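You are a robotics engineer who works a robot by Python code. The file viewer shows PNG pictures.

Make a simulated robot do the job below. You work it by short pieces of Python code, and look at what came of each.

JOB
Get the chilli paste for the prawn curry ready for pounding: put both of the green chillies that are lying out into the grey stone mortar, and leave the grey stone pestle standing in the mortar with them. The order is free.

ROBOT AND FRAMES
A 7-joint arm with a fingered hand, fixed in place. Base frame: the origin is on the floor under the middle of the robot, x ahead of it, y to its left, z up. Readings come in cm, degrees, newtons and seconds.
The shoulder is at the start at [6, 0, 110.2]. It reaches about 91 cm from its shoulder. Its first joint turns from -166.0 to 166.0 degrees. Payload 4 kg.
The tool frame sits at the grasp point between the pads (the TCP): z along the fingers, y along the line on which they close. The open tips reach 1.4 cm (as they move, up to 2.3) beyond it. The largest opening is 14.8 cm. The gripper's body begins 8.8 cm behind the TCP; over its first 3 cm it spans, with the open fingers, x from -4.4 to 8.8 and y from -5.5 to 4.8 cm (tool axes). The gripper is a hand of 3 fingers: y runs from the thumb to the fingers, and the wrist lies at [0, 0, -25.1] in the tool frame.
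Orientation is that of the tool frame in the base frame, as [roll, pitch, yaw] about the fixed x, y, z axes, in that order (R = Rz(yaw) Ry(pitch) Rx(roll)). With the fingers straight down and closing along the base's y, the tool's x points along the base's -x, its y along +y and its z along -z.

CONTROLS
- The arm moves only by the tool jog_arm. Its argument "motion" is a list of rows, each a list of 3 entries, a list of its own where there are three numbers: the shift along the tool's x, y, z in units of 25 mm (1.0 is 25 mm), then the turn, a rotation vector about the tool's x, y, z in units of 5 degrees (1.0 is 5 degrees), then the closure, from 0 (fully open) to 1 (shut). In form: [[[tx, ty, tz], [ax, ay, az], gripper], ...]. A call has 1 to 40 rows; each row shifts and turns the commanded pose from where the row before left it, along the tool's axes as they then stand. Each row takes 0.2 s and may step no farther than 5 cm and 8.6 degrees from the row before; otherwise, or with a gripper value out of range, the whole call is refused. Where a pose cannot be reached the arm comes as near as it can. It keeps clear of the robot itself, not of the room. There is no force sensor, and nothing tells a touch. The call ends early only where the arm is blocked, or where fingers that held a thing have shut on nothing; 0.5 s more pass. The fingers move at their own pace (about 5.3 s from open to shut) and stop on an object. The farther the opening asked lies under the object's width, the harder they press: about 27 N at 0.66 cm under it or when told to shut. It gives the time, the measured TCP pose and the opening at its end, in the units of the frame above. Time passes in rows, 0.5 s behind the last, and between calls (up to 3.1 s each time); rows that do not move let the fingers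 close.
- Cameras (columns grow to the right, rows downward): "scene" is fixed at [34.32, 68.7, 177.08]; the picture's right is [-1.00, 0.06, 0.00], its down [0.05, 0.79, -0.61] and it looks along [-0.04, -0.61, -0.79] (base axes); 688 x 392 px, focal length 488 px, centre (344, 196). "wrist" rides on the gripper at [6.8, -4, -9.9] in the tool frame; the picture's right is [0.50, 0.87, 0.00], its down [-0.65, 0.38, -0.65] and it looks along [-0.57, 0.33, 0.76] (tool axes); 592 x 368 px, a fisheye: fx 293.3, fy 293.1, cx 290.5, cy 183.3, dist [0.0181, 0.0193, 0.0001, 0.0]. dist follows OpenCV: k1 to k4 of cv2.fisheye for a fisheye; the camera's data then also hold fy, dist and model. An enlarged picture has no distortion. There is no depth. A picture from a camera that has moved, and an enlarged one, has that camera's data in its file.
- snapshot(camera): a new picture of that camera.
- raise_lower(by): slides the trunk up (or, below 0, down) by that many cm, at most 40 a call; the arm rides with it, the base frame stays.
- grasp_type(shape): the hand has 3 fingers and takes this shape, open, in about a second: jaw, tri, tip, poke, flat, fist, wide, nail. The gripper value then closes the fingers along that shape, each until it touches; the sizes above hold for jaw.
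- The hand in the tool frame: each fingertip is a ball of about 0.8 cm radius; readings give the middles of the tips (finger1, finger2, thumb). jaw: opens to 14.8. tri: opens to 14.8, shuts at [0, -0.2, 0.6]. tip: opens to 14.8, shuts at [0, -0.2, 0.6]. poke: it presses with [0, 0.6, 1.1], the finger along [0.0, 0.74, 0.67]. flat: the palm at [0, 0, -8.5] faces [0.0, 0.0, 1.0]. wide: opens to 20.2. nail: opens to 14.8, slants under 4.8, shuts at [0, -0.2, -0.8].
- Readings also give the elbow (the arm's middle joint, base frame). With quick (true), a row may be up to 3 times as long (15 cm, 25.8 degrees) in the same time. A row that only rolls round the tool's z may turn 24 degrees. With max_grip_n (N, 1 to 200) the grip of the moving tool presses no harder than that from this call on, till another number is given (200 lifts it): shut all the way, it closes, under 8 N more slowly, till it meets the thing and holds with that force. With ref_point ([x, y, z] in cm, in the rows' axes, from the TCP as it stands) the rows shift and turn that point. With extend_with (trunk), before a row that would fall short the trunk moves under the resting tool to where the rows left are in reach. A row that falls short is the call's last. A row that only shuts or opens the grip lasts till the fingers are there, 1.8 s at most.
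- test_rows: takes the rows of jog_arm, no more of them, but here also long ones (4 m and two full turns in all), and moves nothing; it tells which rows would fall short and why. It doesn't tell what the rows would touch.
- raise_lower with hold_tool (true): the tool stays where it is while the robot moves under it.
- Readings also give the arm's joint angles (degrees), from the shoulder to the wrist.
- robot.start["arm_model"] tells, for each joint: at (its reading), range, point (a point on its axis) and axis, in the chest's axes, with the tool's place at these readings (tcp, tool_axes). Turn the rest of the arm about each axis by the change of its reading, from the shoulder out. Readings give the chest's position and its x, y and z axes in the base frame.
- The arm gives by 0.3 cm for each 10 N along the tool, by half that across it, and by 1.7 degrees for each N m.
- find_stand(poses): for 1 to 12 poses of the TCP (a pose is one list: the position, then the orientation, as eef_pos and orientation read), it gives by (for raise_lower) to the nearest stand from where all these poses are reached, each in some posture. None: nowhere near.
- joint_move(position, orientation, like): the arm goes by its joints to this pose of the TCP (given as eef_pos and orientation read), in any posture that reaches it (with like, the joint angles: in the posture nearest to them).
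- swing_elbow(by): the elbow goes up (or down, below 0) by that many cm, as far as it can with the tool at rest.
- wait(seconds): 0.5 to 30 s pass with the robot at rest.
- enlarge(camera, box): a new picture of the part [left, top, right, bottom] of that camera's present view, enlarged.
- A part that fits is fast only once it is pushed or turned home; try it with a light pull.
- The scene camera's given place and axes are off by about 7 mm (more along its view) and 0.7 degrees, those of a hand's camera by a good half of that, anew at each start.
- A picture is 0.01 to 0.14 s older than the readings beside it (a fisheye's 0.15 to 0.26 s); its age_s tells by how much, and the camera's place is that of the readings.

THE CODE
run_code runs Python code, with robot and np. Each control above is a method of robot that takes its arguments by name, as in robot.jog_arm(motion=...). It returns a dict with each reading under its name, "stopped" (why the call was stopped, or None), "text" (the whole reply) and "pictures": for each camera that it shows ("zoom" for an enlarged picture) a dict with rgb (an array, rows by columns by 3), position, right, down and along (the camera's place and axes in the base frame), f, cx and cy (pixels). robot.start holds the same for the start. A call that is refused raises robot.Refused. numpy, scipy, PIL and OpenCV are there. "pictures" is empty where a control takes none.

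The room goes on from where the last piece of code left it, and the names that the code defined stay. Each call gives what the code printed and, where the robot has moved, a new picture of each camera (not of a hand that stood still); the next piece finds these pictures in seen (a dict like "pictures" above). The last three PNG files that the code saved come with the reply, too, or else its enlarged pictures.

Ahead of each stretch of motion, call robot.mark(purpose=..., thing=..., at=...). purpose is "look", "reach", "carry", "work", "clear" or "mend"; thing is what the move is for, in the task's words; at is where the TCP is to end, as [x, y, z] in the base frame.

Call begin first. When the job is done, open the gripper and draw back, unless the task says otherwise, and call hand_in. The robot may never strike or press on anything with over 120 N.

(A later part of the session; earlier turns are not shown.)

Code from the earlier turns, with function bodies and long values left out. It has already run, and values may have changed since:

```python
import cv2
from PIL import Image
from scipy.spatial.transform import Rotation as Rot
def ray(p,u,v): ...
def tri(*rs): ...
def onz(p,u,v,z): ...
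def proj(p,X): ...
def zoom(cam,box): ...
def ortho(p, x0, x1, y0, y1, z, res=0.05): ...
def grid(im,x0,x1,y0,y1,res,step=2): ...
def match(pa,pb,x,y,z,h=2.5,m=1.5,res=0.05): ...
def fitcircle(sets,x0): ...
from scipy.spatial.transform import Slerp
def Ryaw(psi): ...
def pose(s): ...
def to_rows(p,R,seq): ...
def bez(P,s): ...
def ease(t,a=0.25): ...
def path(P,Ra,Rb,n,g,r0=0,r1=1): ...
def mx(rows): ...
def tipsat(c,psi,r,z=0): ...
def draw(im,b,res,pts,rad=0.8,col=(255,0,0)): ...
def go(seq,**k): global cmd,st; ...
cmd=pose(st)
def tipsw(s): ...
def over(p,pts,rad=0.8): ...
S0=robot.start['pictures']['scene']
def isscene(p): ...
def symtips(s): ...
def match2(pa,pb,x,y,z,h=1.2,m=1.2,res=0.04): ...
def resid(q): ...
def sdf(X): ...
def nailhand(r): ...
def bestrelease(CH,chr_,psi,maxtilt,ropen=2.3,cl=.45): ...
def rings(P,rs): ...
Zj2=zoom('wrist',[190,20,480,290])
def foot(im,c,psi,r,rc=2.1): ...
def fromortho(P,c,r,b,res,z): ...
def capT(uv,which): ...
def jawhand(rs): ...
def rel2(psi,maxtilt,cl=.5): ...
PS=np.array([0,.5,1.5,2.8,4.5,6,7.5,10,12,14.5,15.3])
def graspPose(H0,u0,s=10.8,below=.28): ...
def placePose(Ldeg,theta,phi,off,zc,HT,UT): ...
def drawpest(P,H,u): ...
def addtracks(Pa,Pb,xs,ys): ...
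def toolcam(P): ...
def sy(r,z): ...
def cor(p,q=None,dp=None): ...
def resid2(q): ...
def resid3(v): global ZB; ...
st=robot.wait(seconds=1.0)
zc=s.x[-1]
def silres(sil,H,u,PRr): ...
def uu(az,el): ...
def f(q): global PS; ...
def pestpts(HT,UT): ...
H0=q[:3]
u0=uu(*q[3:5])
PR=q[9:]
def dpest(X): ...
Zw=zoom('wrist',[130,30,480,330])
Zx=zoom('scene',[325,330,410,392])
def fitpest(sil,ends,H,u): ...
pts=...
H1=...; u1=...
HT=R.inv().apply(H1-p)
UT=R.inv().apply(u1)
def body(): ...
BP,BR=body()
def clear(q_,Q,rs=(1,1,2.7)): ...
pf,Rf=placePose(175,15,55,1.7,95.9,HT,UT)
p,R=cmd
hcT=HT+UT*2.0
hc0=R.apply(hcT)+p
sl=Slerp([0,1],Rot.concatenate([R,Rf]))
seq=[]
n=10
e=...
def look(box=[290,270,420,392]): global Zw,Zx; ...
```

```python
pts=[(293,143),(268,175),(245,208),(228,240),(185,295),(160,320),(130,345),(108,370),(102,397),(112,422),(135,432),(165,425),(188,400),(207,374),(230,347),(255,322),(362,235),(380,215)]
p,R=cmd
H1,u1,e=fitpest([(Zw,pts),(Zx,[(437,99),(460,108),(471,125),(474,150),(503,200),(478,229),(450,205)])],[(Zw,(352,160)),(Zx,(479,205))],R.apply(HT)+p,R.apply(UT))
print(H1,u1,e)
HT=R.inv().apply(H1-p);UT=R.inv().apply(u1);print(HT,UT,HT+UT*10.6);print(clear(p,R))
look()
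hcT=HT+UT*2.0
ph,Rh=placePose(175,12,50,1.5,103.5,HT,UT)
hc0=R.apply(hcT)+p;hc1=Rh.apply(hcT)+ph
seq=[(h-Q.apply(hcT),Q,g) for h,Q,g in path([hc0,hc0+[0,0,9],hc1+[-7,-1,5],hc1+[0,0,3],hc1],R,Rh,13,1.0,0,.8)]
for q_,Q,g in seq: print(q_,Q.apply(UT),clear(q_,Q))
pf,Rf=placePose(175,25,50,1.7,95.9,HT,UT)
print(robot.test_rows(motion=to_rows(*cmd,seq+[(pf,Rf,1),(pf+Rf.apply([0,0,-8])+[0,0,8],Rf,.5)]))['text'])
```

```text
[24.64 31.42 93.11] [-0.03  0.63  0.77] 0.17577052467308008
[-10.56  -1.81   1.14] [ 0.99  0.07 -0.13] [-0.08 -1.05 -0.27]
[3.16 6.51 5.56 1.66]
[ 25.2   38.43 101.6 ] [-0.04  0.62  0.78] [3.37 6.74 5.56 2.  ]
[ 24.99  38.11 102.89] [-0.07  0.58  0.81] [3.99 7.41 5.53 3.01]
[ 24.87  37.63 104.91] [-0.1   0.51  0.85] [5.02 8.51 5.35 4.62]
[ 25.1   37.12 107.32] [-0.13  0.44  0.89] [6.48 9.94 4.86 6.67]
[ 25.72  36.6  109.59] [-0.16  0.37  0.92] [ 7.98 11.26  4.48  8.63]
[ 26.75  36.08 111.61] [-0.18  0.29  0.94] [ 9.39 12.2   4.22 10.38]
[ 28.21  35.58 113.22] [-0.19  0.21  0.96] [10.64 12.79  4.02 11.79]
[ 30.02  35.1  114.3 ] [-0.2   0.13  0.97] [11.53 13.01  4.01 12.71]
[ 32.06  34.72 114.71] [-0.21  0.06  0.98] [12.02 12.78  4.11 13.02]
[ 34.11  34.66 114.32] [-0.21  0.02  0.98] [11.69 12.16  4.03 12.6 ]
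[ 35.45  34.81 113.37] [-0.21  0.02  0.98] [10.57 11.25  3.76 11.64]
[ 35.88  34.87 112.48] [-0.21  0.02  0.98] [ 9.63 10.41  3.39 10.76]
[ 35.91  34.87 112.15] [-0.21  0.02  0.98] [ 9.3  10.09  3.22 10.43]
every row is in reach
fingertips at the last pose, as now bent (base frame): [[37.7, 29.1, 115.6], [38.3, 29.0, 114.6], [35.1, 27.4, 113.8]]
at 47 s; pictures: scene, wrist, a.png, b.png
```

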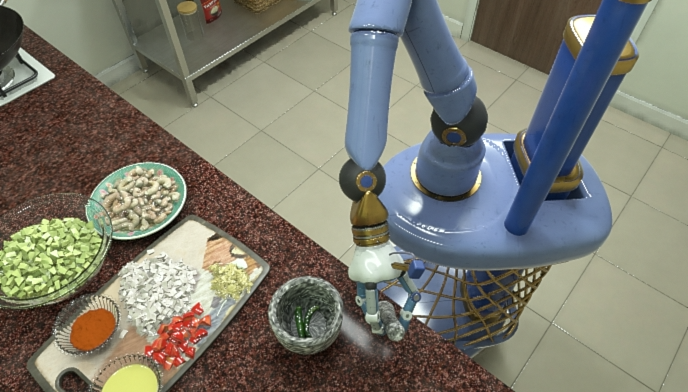

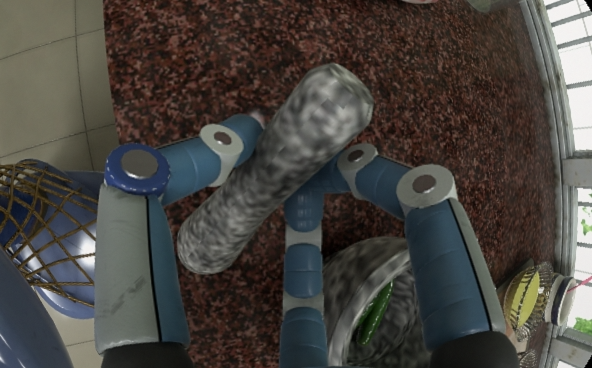

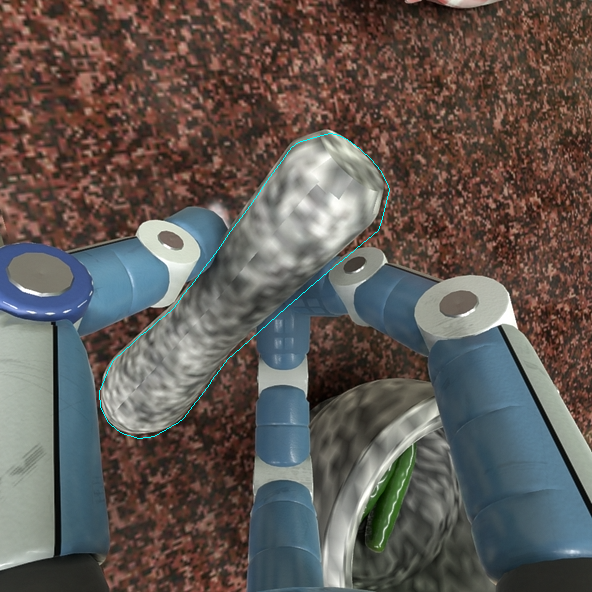

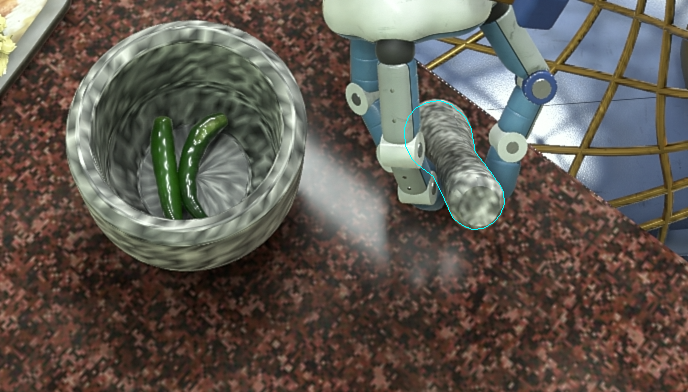

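```python
p,R=cmd
ph,Rh=placePose(175,14,50,1.5,102.0,HT,UT);hc1=Rh.apply(hcT)+ph
seq=[(h-Q.apply(hcT),Q,g) for h,Q,g in path([hc0,hc0+[0,0,8],hc1+[-7,-1,5.5],hc1+[0,0,3.5],hc1],R,Rh,14,1.0,0,.8)]
print(np.min([clear(q_,Q) for q_,Q,g in seq],0))
robot.mark(purpose='carry',thing='grey stone pestle',at=list(pf))
go(seq);look([255,245,375,360])
```

```text
[3.34 6.71 2.34 1.94]
max step (np.float64(2.19068034440665), np.float64(5.062950517548021))
t: 50.4
eef_pos: [35.65, 35.02, 110.69]
orientation: [138.4, -67.7, 166.7]
width: 2.99
shape: jaw
fingertips: [[0.21, 0.7, 0.2], [-0.97, 0.6, 0.11], [0.02, -2.84, 0.6]]
joint angles: [31.7, 59.4, 77.2, 105.7, 20.4, 54.1, -26.8]
elbow: [32.98, -12.25, 126.7]
joints allow a turn about the tool's z of: [230.0, -210.0]
trunk travel left (down, up): [-53.7, 5.3]
chest position: [0.08, -0.02, 110.12]
chest axes: [[1.0, 0.0, -0.0003], [0.0, 1.0, -0.0002], [0.0003, 0.0002, 1.0]]
at 50 s; pictures: scene, wrist, a.png, b.png
```

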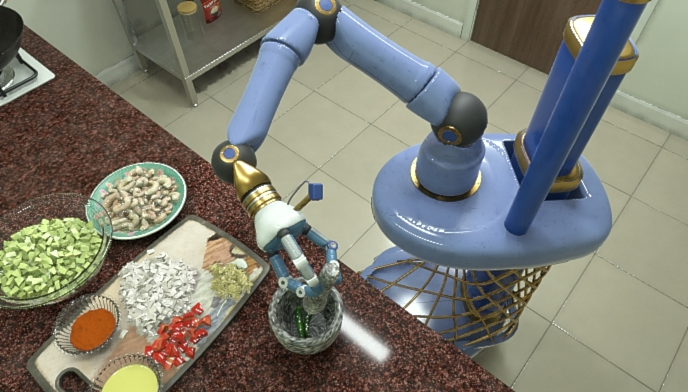

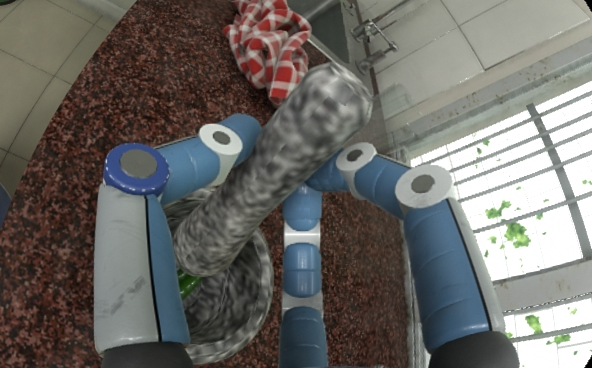

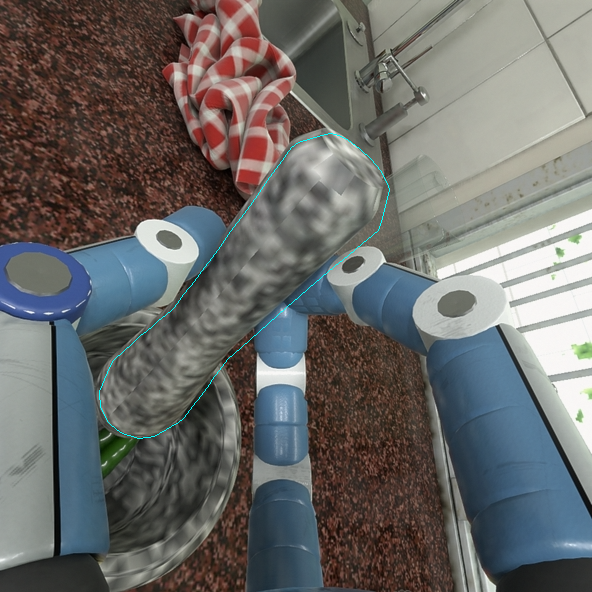

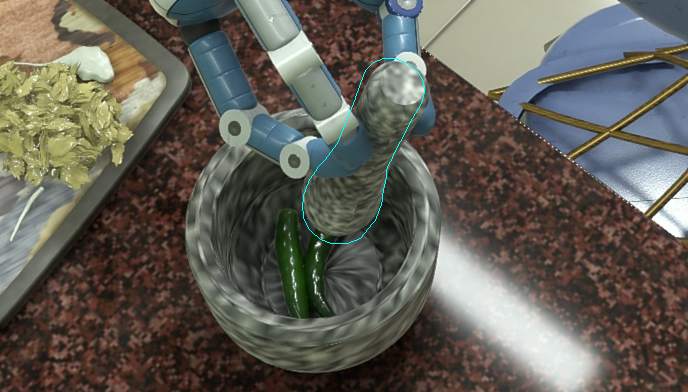

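```python
pts=[(293,146),(268,177),(245,210),(226,242),(183,296),(160,320),(130,345),(108,370),(101,400),(112,426),(138,437),(168,428),(190,402),(208,376),(230,350),(255,324),(360,237),(380,215)]
p,R=cmd
H1,u1,e=fitpest([(Zw,pts),(Zx,[(305,190),(309,222),(335,238),(365,231),(383,200),(390,165),(426,90),(395,60),(367,80),(356,110)])],[(Zw,(352,161)),(Zx,(403,86))],R.apply(HT)+p,R.apply(UT))
print(H1,u1,e)
HT=R.inv().apply(H1-p);UT=R.inv().apply(u1);print(HT,UT,HT+UT*10.6);hcT=HT+UT*2
C1=np.array([onz(cor(Zj2),u,v,z) for u,v,z in [(189,172,94.35),(205,210,94.35),(250,237,94.45),(300,250,94.55),(350,246,94.7),(395,230,94.9),(409,210,95),(409,190,95.1)]]);print(C1)
C1r=np.array([.5,.7,.62,.53,.45,.33,.22,.12])
tt=np.linspace(0,7,50);C1d=np.stack([np.interp(tt,range(8),C1[:,k]) for k in range(3)],1);C1dr=np.interp(tt,range(8),C1r)
PP,SS=pestpts(HT,UT)
for L in (165,175):
 for off in (1.8,2.1):
  for th in (21,24):
    pf,Rf=placePose(L,th,50,off,95.75,HT,UT);X=Rf.apply(PP)+pf;d=sdf(X)
    print(L,off,th,'head',d[SS<1].min().round(2),d[(SS>=1)&(SS<4)].min().round(2),'rim',d[SS>=4].min().round(2),'chilli',(np.linalg.norm(X[:,None]-C1d,axis=2)-C1dr).min().round(2),clear(pf,Rf)[:2],clear(pf,Rf,[4.5]*3)[0].round(2))
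```

```text
[ 37.47  33.72 100.17] [-0.25  0.05  0.97] 0.18357393395979904
[-10.45  -1.88   1.05] [ 0.99  0.08 -0.1 ] [ 0.06 -1.03 -0.06]
[[36.83 30.69 94.35]
 [37.98 31.31 94.35]
 [38.62 32.89 94.45]
 [38.75 34.57 94.55]
 [38.25 36.03 94.7 ]
 [37.39 37.09 94.9 ]
 [36.68 37.21 95.  ]
 [36.08 36.95 95.1 ]]
165 1.8 21 head -0.08 0.5 rim 0.27 chilli -0.22 [2.17 3.07] 1.45
165 1.8 24 head -0.08 0.51 rim 0.04 chilli -0.24 [2.   3.23] 1.72
165 2.1 21 head -0.04 0.24 rim 0.02 chilli -0.01 [2.23 3.01] 1.68
165 2.1 24 head -0.05 0.25 rim -0.19 chilli 0.01 [2.09 3.19] 1.59
175 1.8 21 head -0.08 0.5 rim 0.27 chilli -0.2 [2.17 3.07] 1.45
175 1.8 24 head -0.08 0.51 rim 0.04 chilli -0.22 [2.   3.23] 1.72
175 2.1 21 head -0.04 0.24 rim 0.02 chilli 0.01 [2.23 3.01] 1.68
175 2.1 24 head -0.05 0.25 rim -0.19 chilli 0.03 [2.09 3.19] 1.59
at 50 s; pictures: none, as the robot has not moved
```

```python
p,R=cmd
pf,Rf=placePose(170,21,50,2.0,95.85,HT,UT);hc0=R.apply(hcT)+p;hc1=Rf.apply(hcT)+pf
seq=[(h-Q.apply(hcT),Q,g) for h,Q,g in path([hc0,hc1+[0,0,3],hc1+[0,0,.35]],R,Rf,7,1.0)]+[(pf+[0,0,.15],Rf,1.),(pf,Rf,1.)]
print([clear(q_,Q)[2].round(2) for q_,Q,g in seq])
robot.mark(purpose='carry',thing='grey stone pestle',at=list(pf))
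go(seq);look([255,255,375,360])
```

```text
[np.float64(2.14), np.float64(1.7), np.float64(1.21), np.float64(0.9), np.float64(0.58), np.float64(0.29), np.float64(0.18), np.float64(0.15), np.float64(0.04)]
max step (np.float64(1.1847941780654185), np.float64(1.4114777775123883))
t: 52.6
eef_pos: [34.28, 35.31, 104.26]
orientation: [133.5, -61.4, 166.6]
width: 3.08
shape: jaw
fingertips: [[0.21, 0.7, 0.2], [-0.97, 0.6, 0.11], [-0.01, -2.72, 0.5]]
joint angles: [33.8, 63.3, 74.9, 115.8, 17.7, 39.3, -36.1]
elbow: [33.22, -14.31, 124.41]
joints allow a turn about the tool's z of: [240.0, -200.0]
trunk travel left (down, up): [-53.7, 5.3]
chest position: [0.09, -0.03, 110.12]
chest axes: [[1.0, -0.0001, -0.0004], [0.0001, 1.0, -0.0001], [0.0004, 0.0001, 1.0]]
at 53 s; pictures: scene, wrist, a.png, b.png
```

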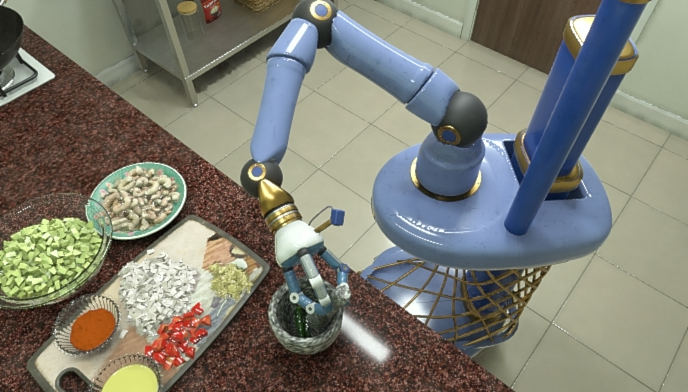

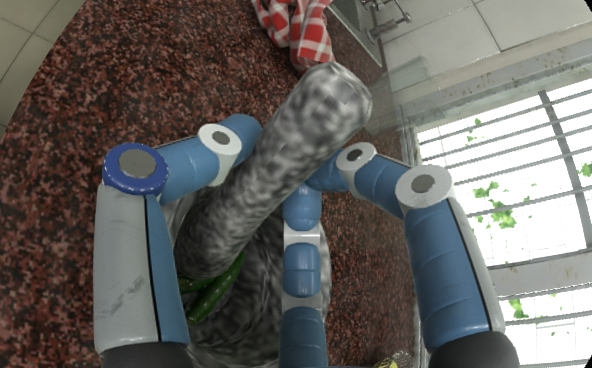

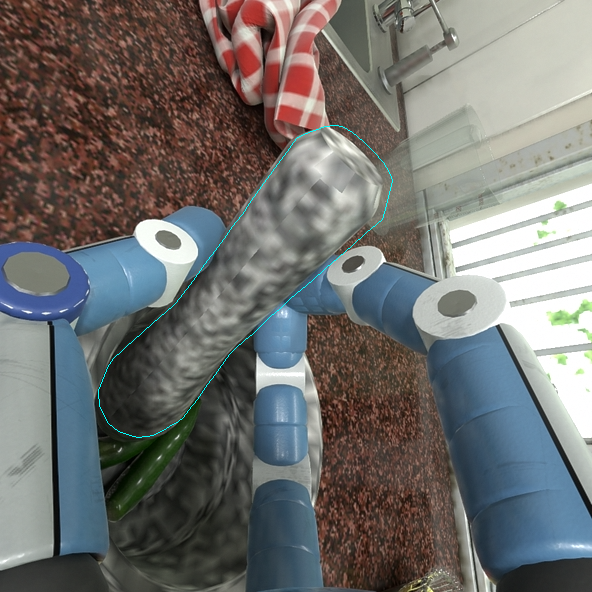

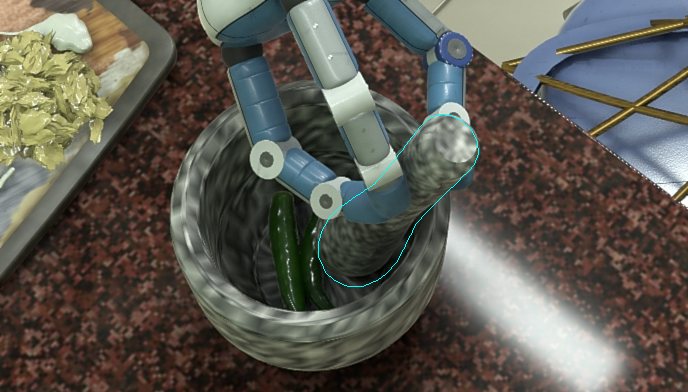

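```python
p,R=pose(st);print(pf,p-pf,(R*Rf.inv()).as_rotvec(degrees=True),Zw['position']-(pf+Rf.apply([6.78,-3.93,-9.93])))
Zy=zoom('wrist',[150,190,290,330]);Zz=zoom('scene',[280,280,360,345])
```

```text
[ 34.33  35.21 104.16] [-0.05  0.1   0.1 ] [-0.15 -0.11  0.12] [ 0.18 -0.16  0.19]
at 53 s; pictures: 118_zoom.png, 119_zoom.png
```

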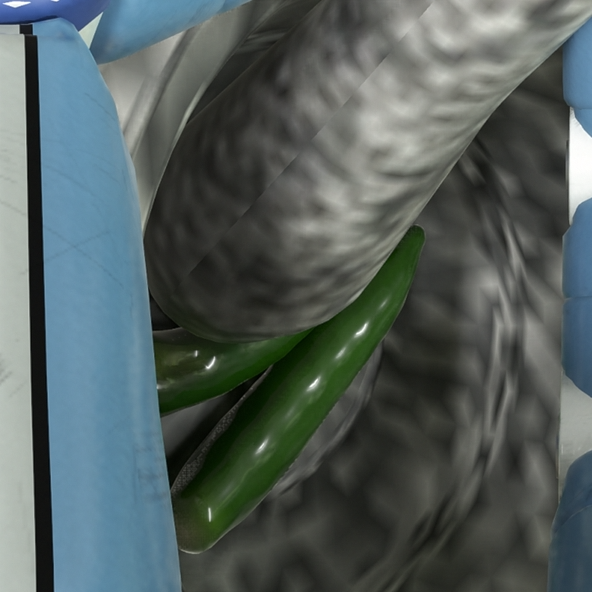

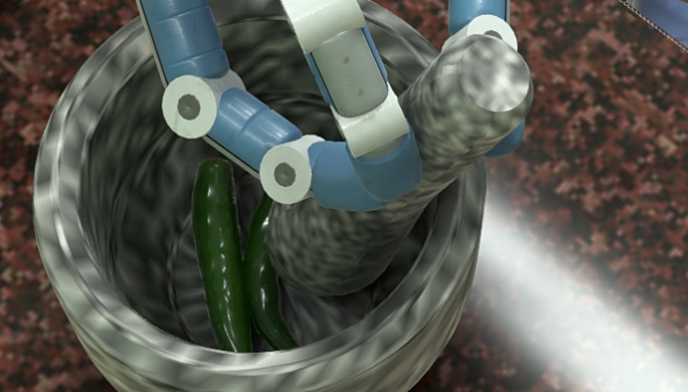

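```python
pf2=pf+[-.05,0,-.2]
robot.mark(purpose='carry',thing='grey stone pestle',at=list(pf2))
go([(pf2,Rf,1.)])
robot.mark(purpose='clear',thing='grey stone pestle',at=list(pf2))
go([(pf2,Rf,.49)]);look([255,255,375,360])
```

```text
max step (np.float64(0.20615528128088512), np.float64(0.0))
t: 53.1
eef_pos: [34.27, 35.13, 103.96]
orientation: [133.5, -61.4, 166.6]
width: 3.08
shape: jaw
fingertips: [[0.21, 0.7, 0.2], [-0.97, 0.6, 0.11], [-0.01, -2.72, 0.5]]
joint angles: [33.9, 63.4, 74.8, 116.0, 17.6, 39.2, -36.3]
elbow: [33.07, -14.29, 124.45]
joints allow a turn about the tool's z of: [240.0, -200.0]
trunk travel left (down, up): [-53.7, 5.3]
chest position: [0.1, -0.03, 110.12]
chest axes: [[1.0, -0.0001, -0.0004], [0.0001, 1.0, -0.0001], [0.0004, 0.0001, 1.0]]
max step (np.float64(0.0), np.float64(0.0))
t: 54.8
eef_pos: [34.14, 35.12, 104.09]
orientation: [133.6, -61.3, 166.5]
width: 7.55
shape: jaw
fingertips: [[3.89, 2.3, 0.6], [-3.89, 2.36, 0.63], [0.04, -4.57, 0.6]]
joint angles: [33.9, 63.5, 74.8, 116.2, 17.7, 39.1, -36.2]
elbow: [33.07, -14.29, 124.45]
joints allow a turn about the tool's z of: [240.0, -200.0]
trunk travel left (down, up): [-53.7, 5.3]
chest position: [0.06, -0.03, 110.12]
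chest axes: [[1.0, 0.0, -0.0001], [0.0, 1.0, -0.0001], [0.0001, 0.0001, 1.0]]
at 55 s; pictures: scene, wrist, a.png, b.png
```

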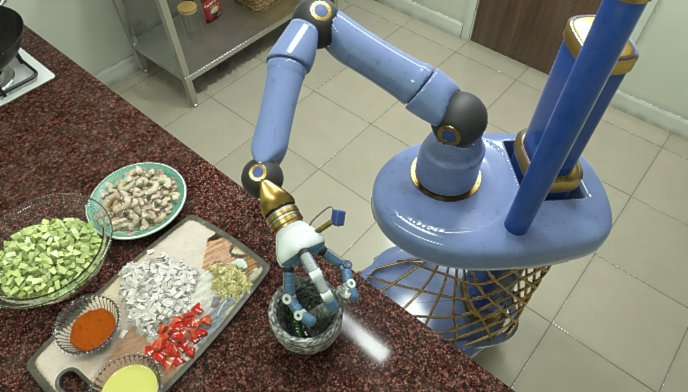

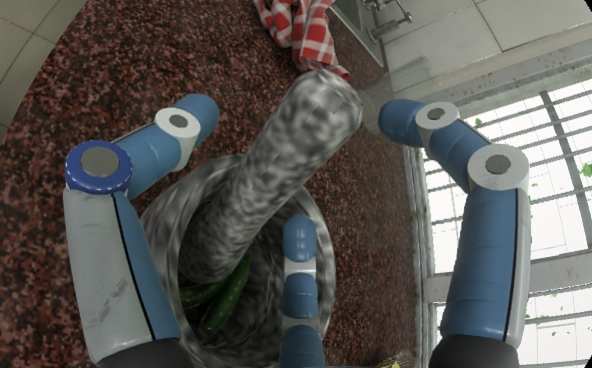

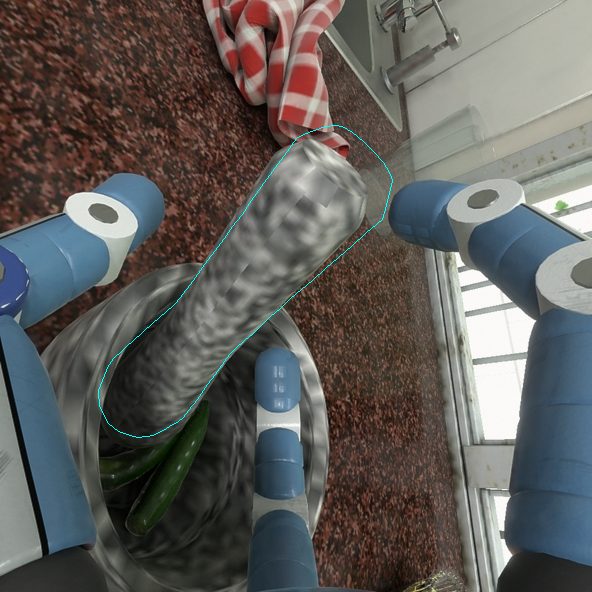

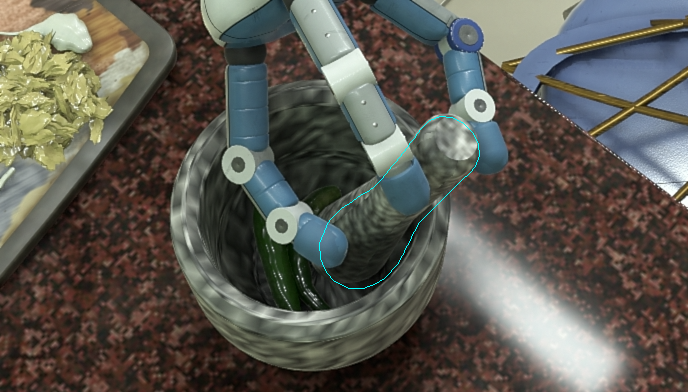

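```python
p,R=cmd
back=R.apply([0,0,-1]);end=p+back*11+[0,0,12]
seq=path([p,p+back*4.5+[0,0,2.5],end],R,R,10,lambda t:.49 if t<.45 else 0.)
H0=R.apply(HT)+p;u0=R.apply(UT)
for i,(q_,Q,g) in enumerate(seq):
    P,rr=jawhand([4.6+max(0,i-3)*.6]*3);X=Q.apply(P)+q_;print(q_,(sdf(X)-rr).min().round(2),(dpest(X)-rr).min().round(2))
seq.append((end,R,0.))
t=robot.test_rows(motion=to_rows(*cmd,seq))['text'];print(t)
ok=all(min((sdf(Q.apply(jawhand([4.6]*3)[0])+q_)-rr).min(),(dpest(Q.apply(jawhand([4.6]*3)[0])+q_)-rr).min())>.5 for q_,Q,g in seq)
if ok and t.startswith('every'):
    robot.mark(purpose='clear',thing='grey stone pestle',at=list(end))
    go(seq);ZA=zoom('scene',[262,268,365,358]);ZB_=zoom('wrist',[130,180,330,368])
```

```text
[ 34.44  34.89 104.31] 1.54 1.11
[ 34.9   33.96 105.41] 2.0 1.25
[ 35.56  32.62 107.26] 3.64 1.92
[ 36.21  31.31 109.29] 5.22 3.17
[ 36.82  30.07 111.39] 6.85 5.39
[ 37.4   28.9  113.53] 8.69 7.37
[ 37.95  27.77 115.7 ] 10.71 9.5
[ 38.47  26.74 117.79] 12.72 11.61
[ 38.78  26.1  119.11] 13.87 13.01
[ 38.89  25.89 119.55] 14.05 13.56
every row is in reach
fingertips at the last pose, as now bent (base frame): [[38.5, 28.0, 123.6], [42.1, 27.1, 116.7], [34.9, 23.9, 117.8]]
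max step (np.float64(2.5079791838075813), np.float64(0.0))
t: 57.3
eef_pos: [38.82, 25.59, 119.67]
orientation: [133.6, -61.4, 166.4]
width: 14.81
shape: jaw
fingertips: [[7.1, 4.02, 0.56], [-7.13, 4.1, 0.61], [-0.04, -8.23, 0.63]]
joint angles: [49.8, 50.3, 86.8, 102.6, 22.0, 66.3, -24.7]
elbow: [25.63, -17.47, 131.74]
joints allow a turn about the tool's z of: [220.0, -210.0]
trunk travel left (down, up): [-53.7, 5.3]
chest position: [0.06, -0.03, 110.12]
chest axes: [[1.0, 0.0, -0.0001], [0.0, 1.0, -0.0001], [0.0001, 0.0001, 1.0]]
at 57 s; pictures: scene, wrist, 127_zoom.png, 128_zoom.png
```

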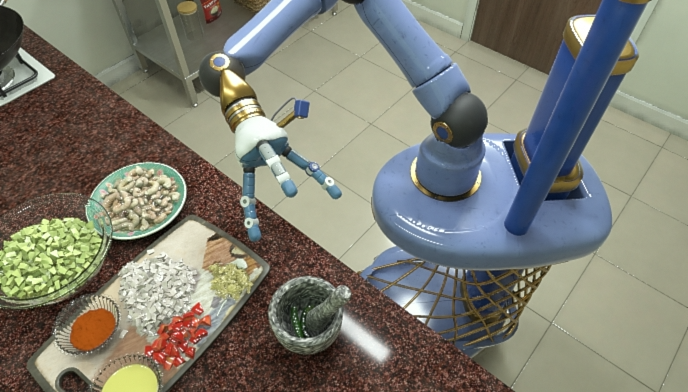

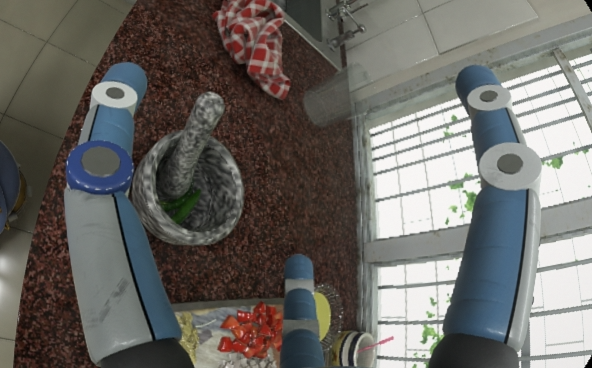

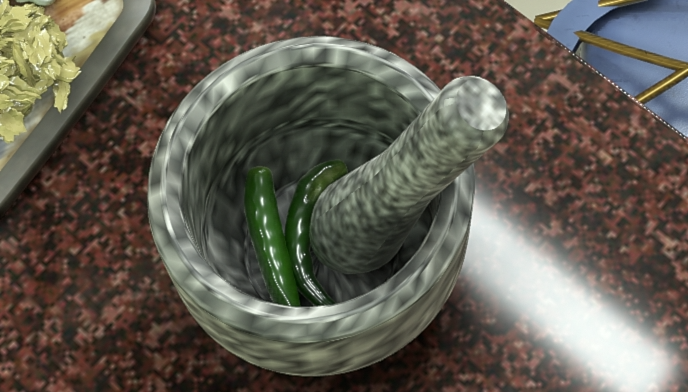

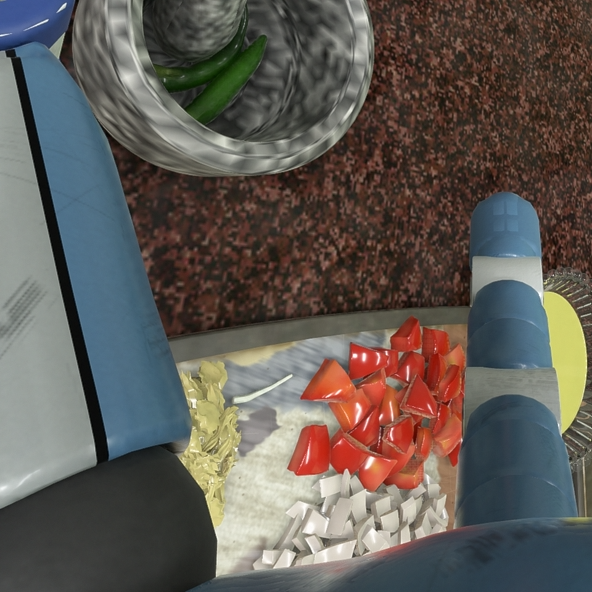

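```python
robot.wait(seconds=2)
ZC=zoom('scene',[262,268,365,358]);ZD=zoom('wrist',[120,80,270,255])
g=lambda P:cv2.cvtColor(np.ascontiguousarray(P['rgb']).astype(np.uint8),cv2.COLOR_RGB2GRAY)
r=cv2.matchTemplate(g(ZC)[60:180,420:530],g(ZA)[80:160,440:510],cv2.TM_CCOEFF_NORMED);print('top shift px',np.array(cv2.minMaxLoc(r)[3])-20)
S=robot.snapshot(camera='scene')['pictures']['scene']
Image.fromarray(np.vstack([cv2.resize(np.ascontiguousarray(P['rgb'][150:,:380]).astype(np.uint8),None,fx=2.2,fy=2.2,interpolation=cv2.INTER_CUBIC) for P in (S0,S)])).save('a.png')
Image.fromarray(ZD['rgb']).save('b.png');Image.fromarray(ZC['rgb']).save('c.png')
```

```text
top shift px [0 0]
at 59 s; pictures: scene, wrist, a.png, b.png, c.png
```

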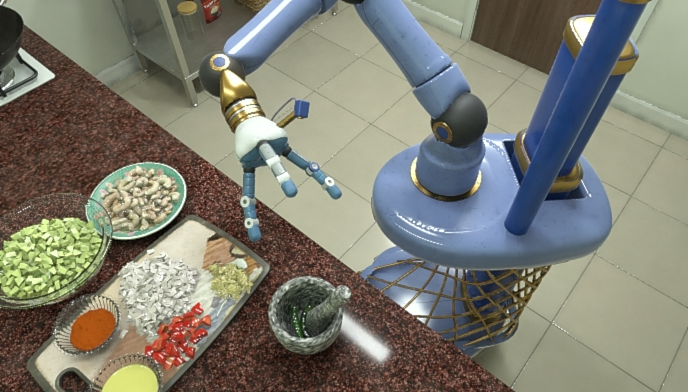

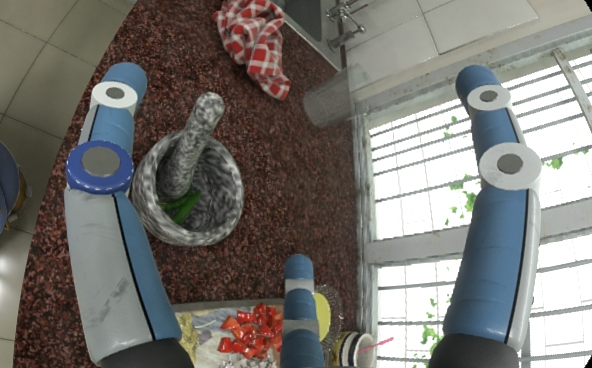

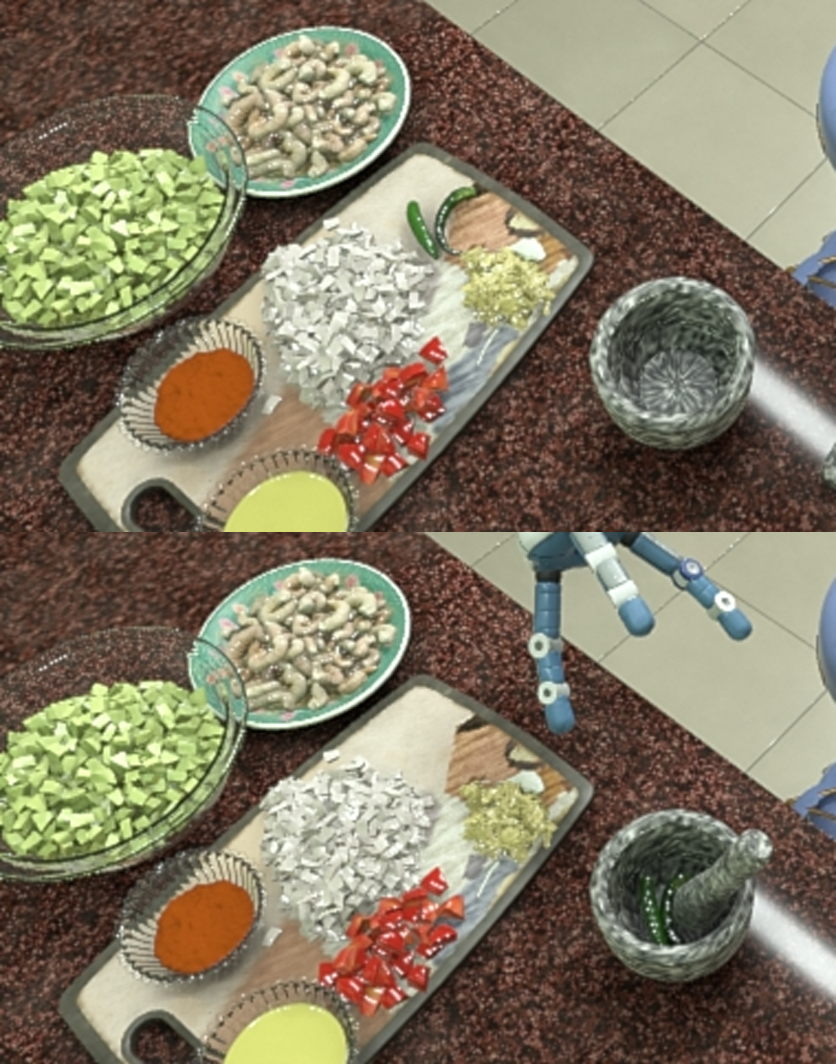

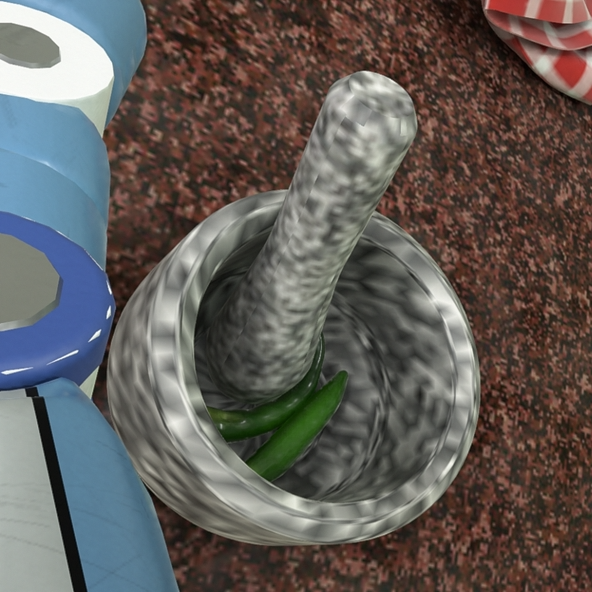

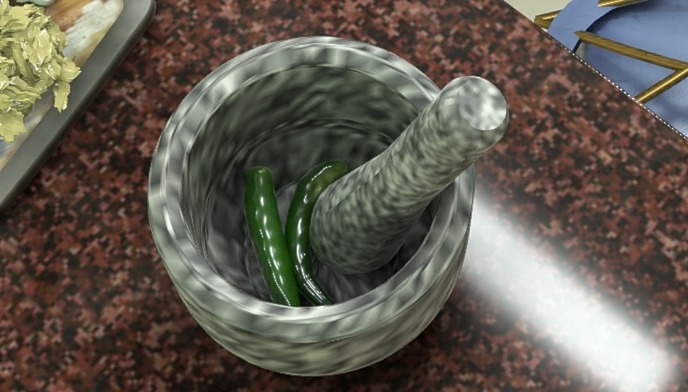

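Request:
hand_in()

```text
Handed in.
```

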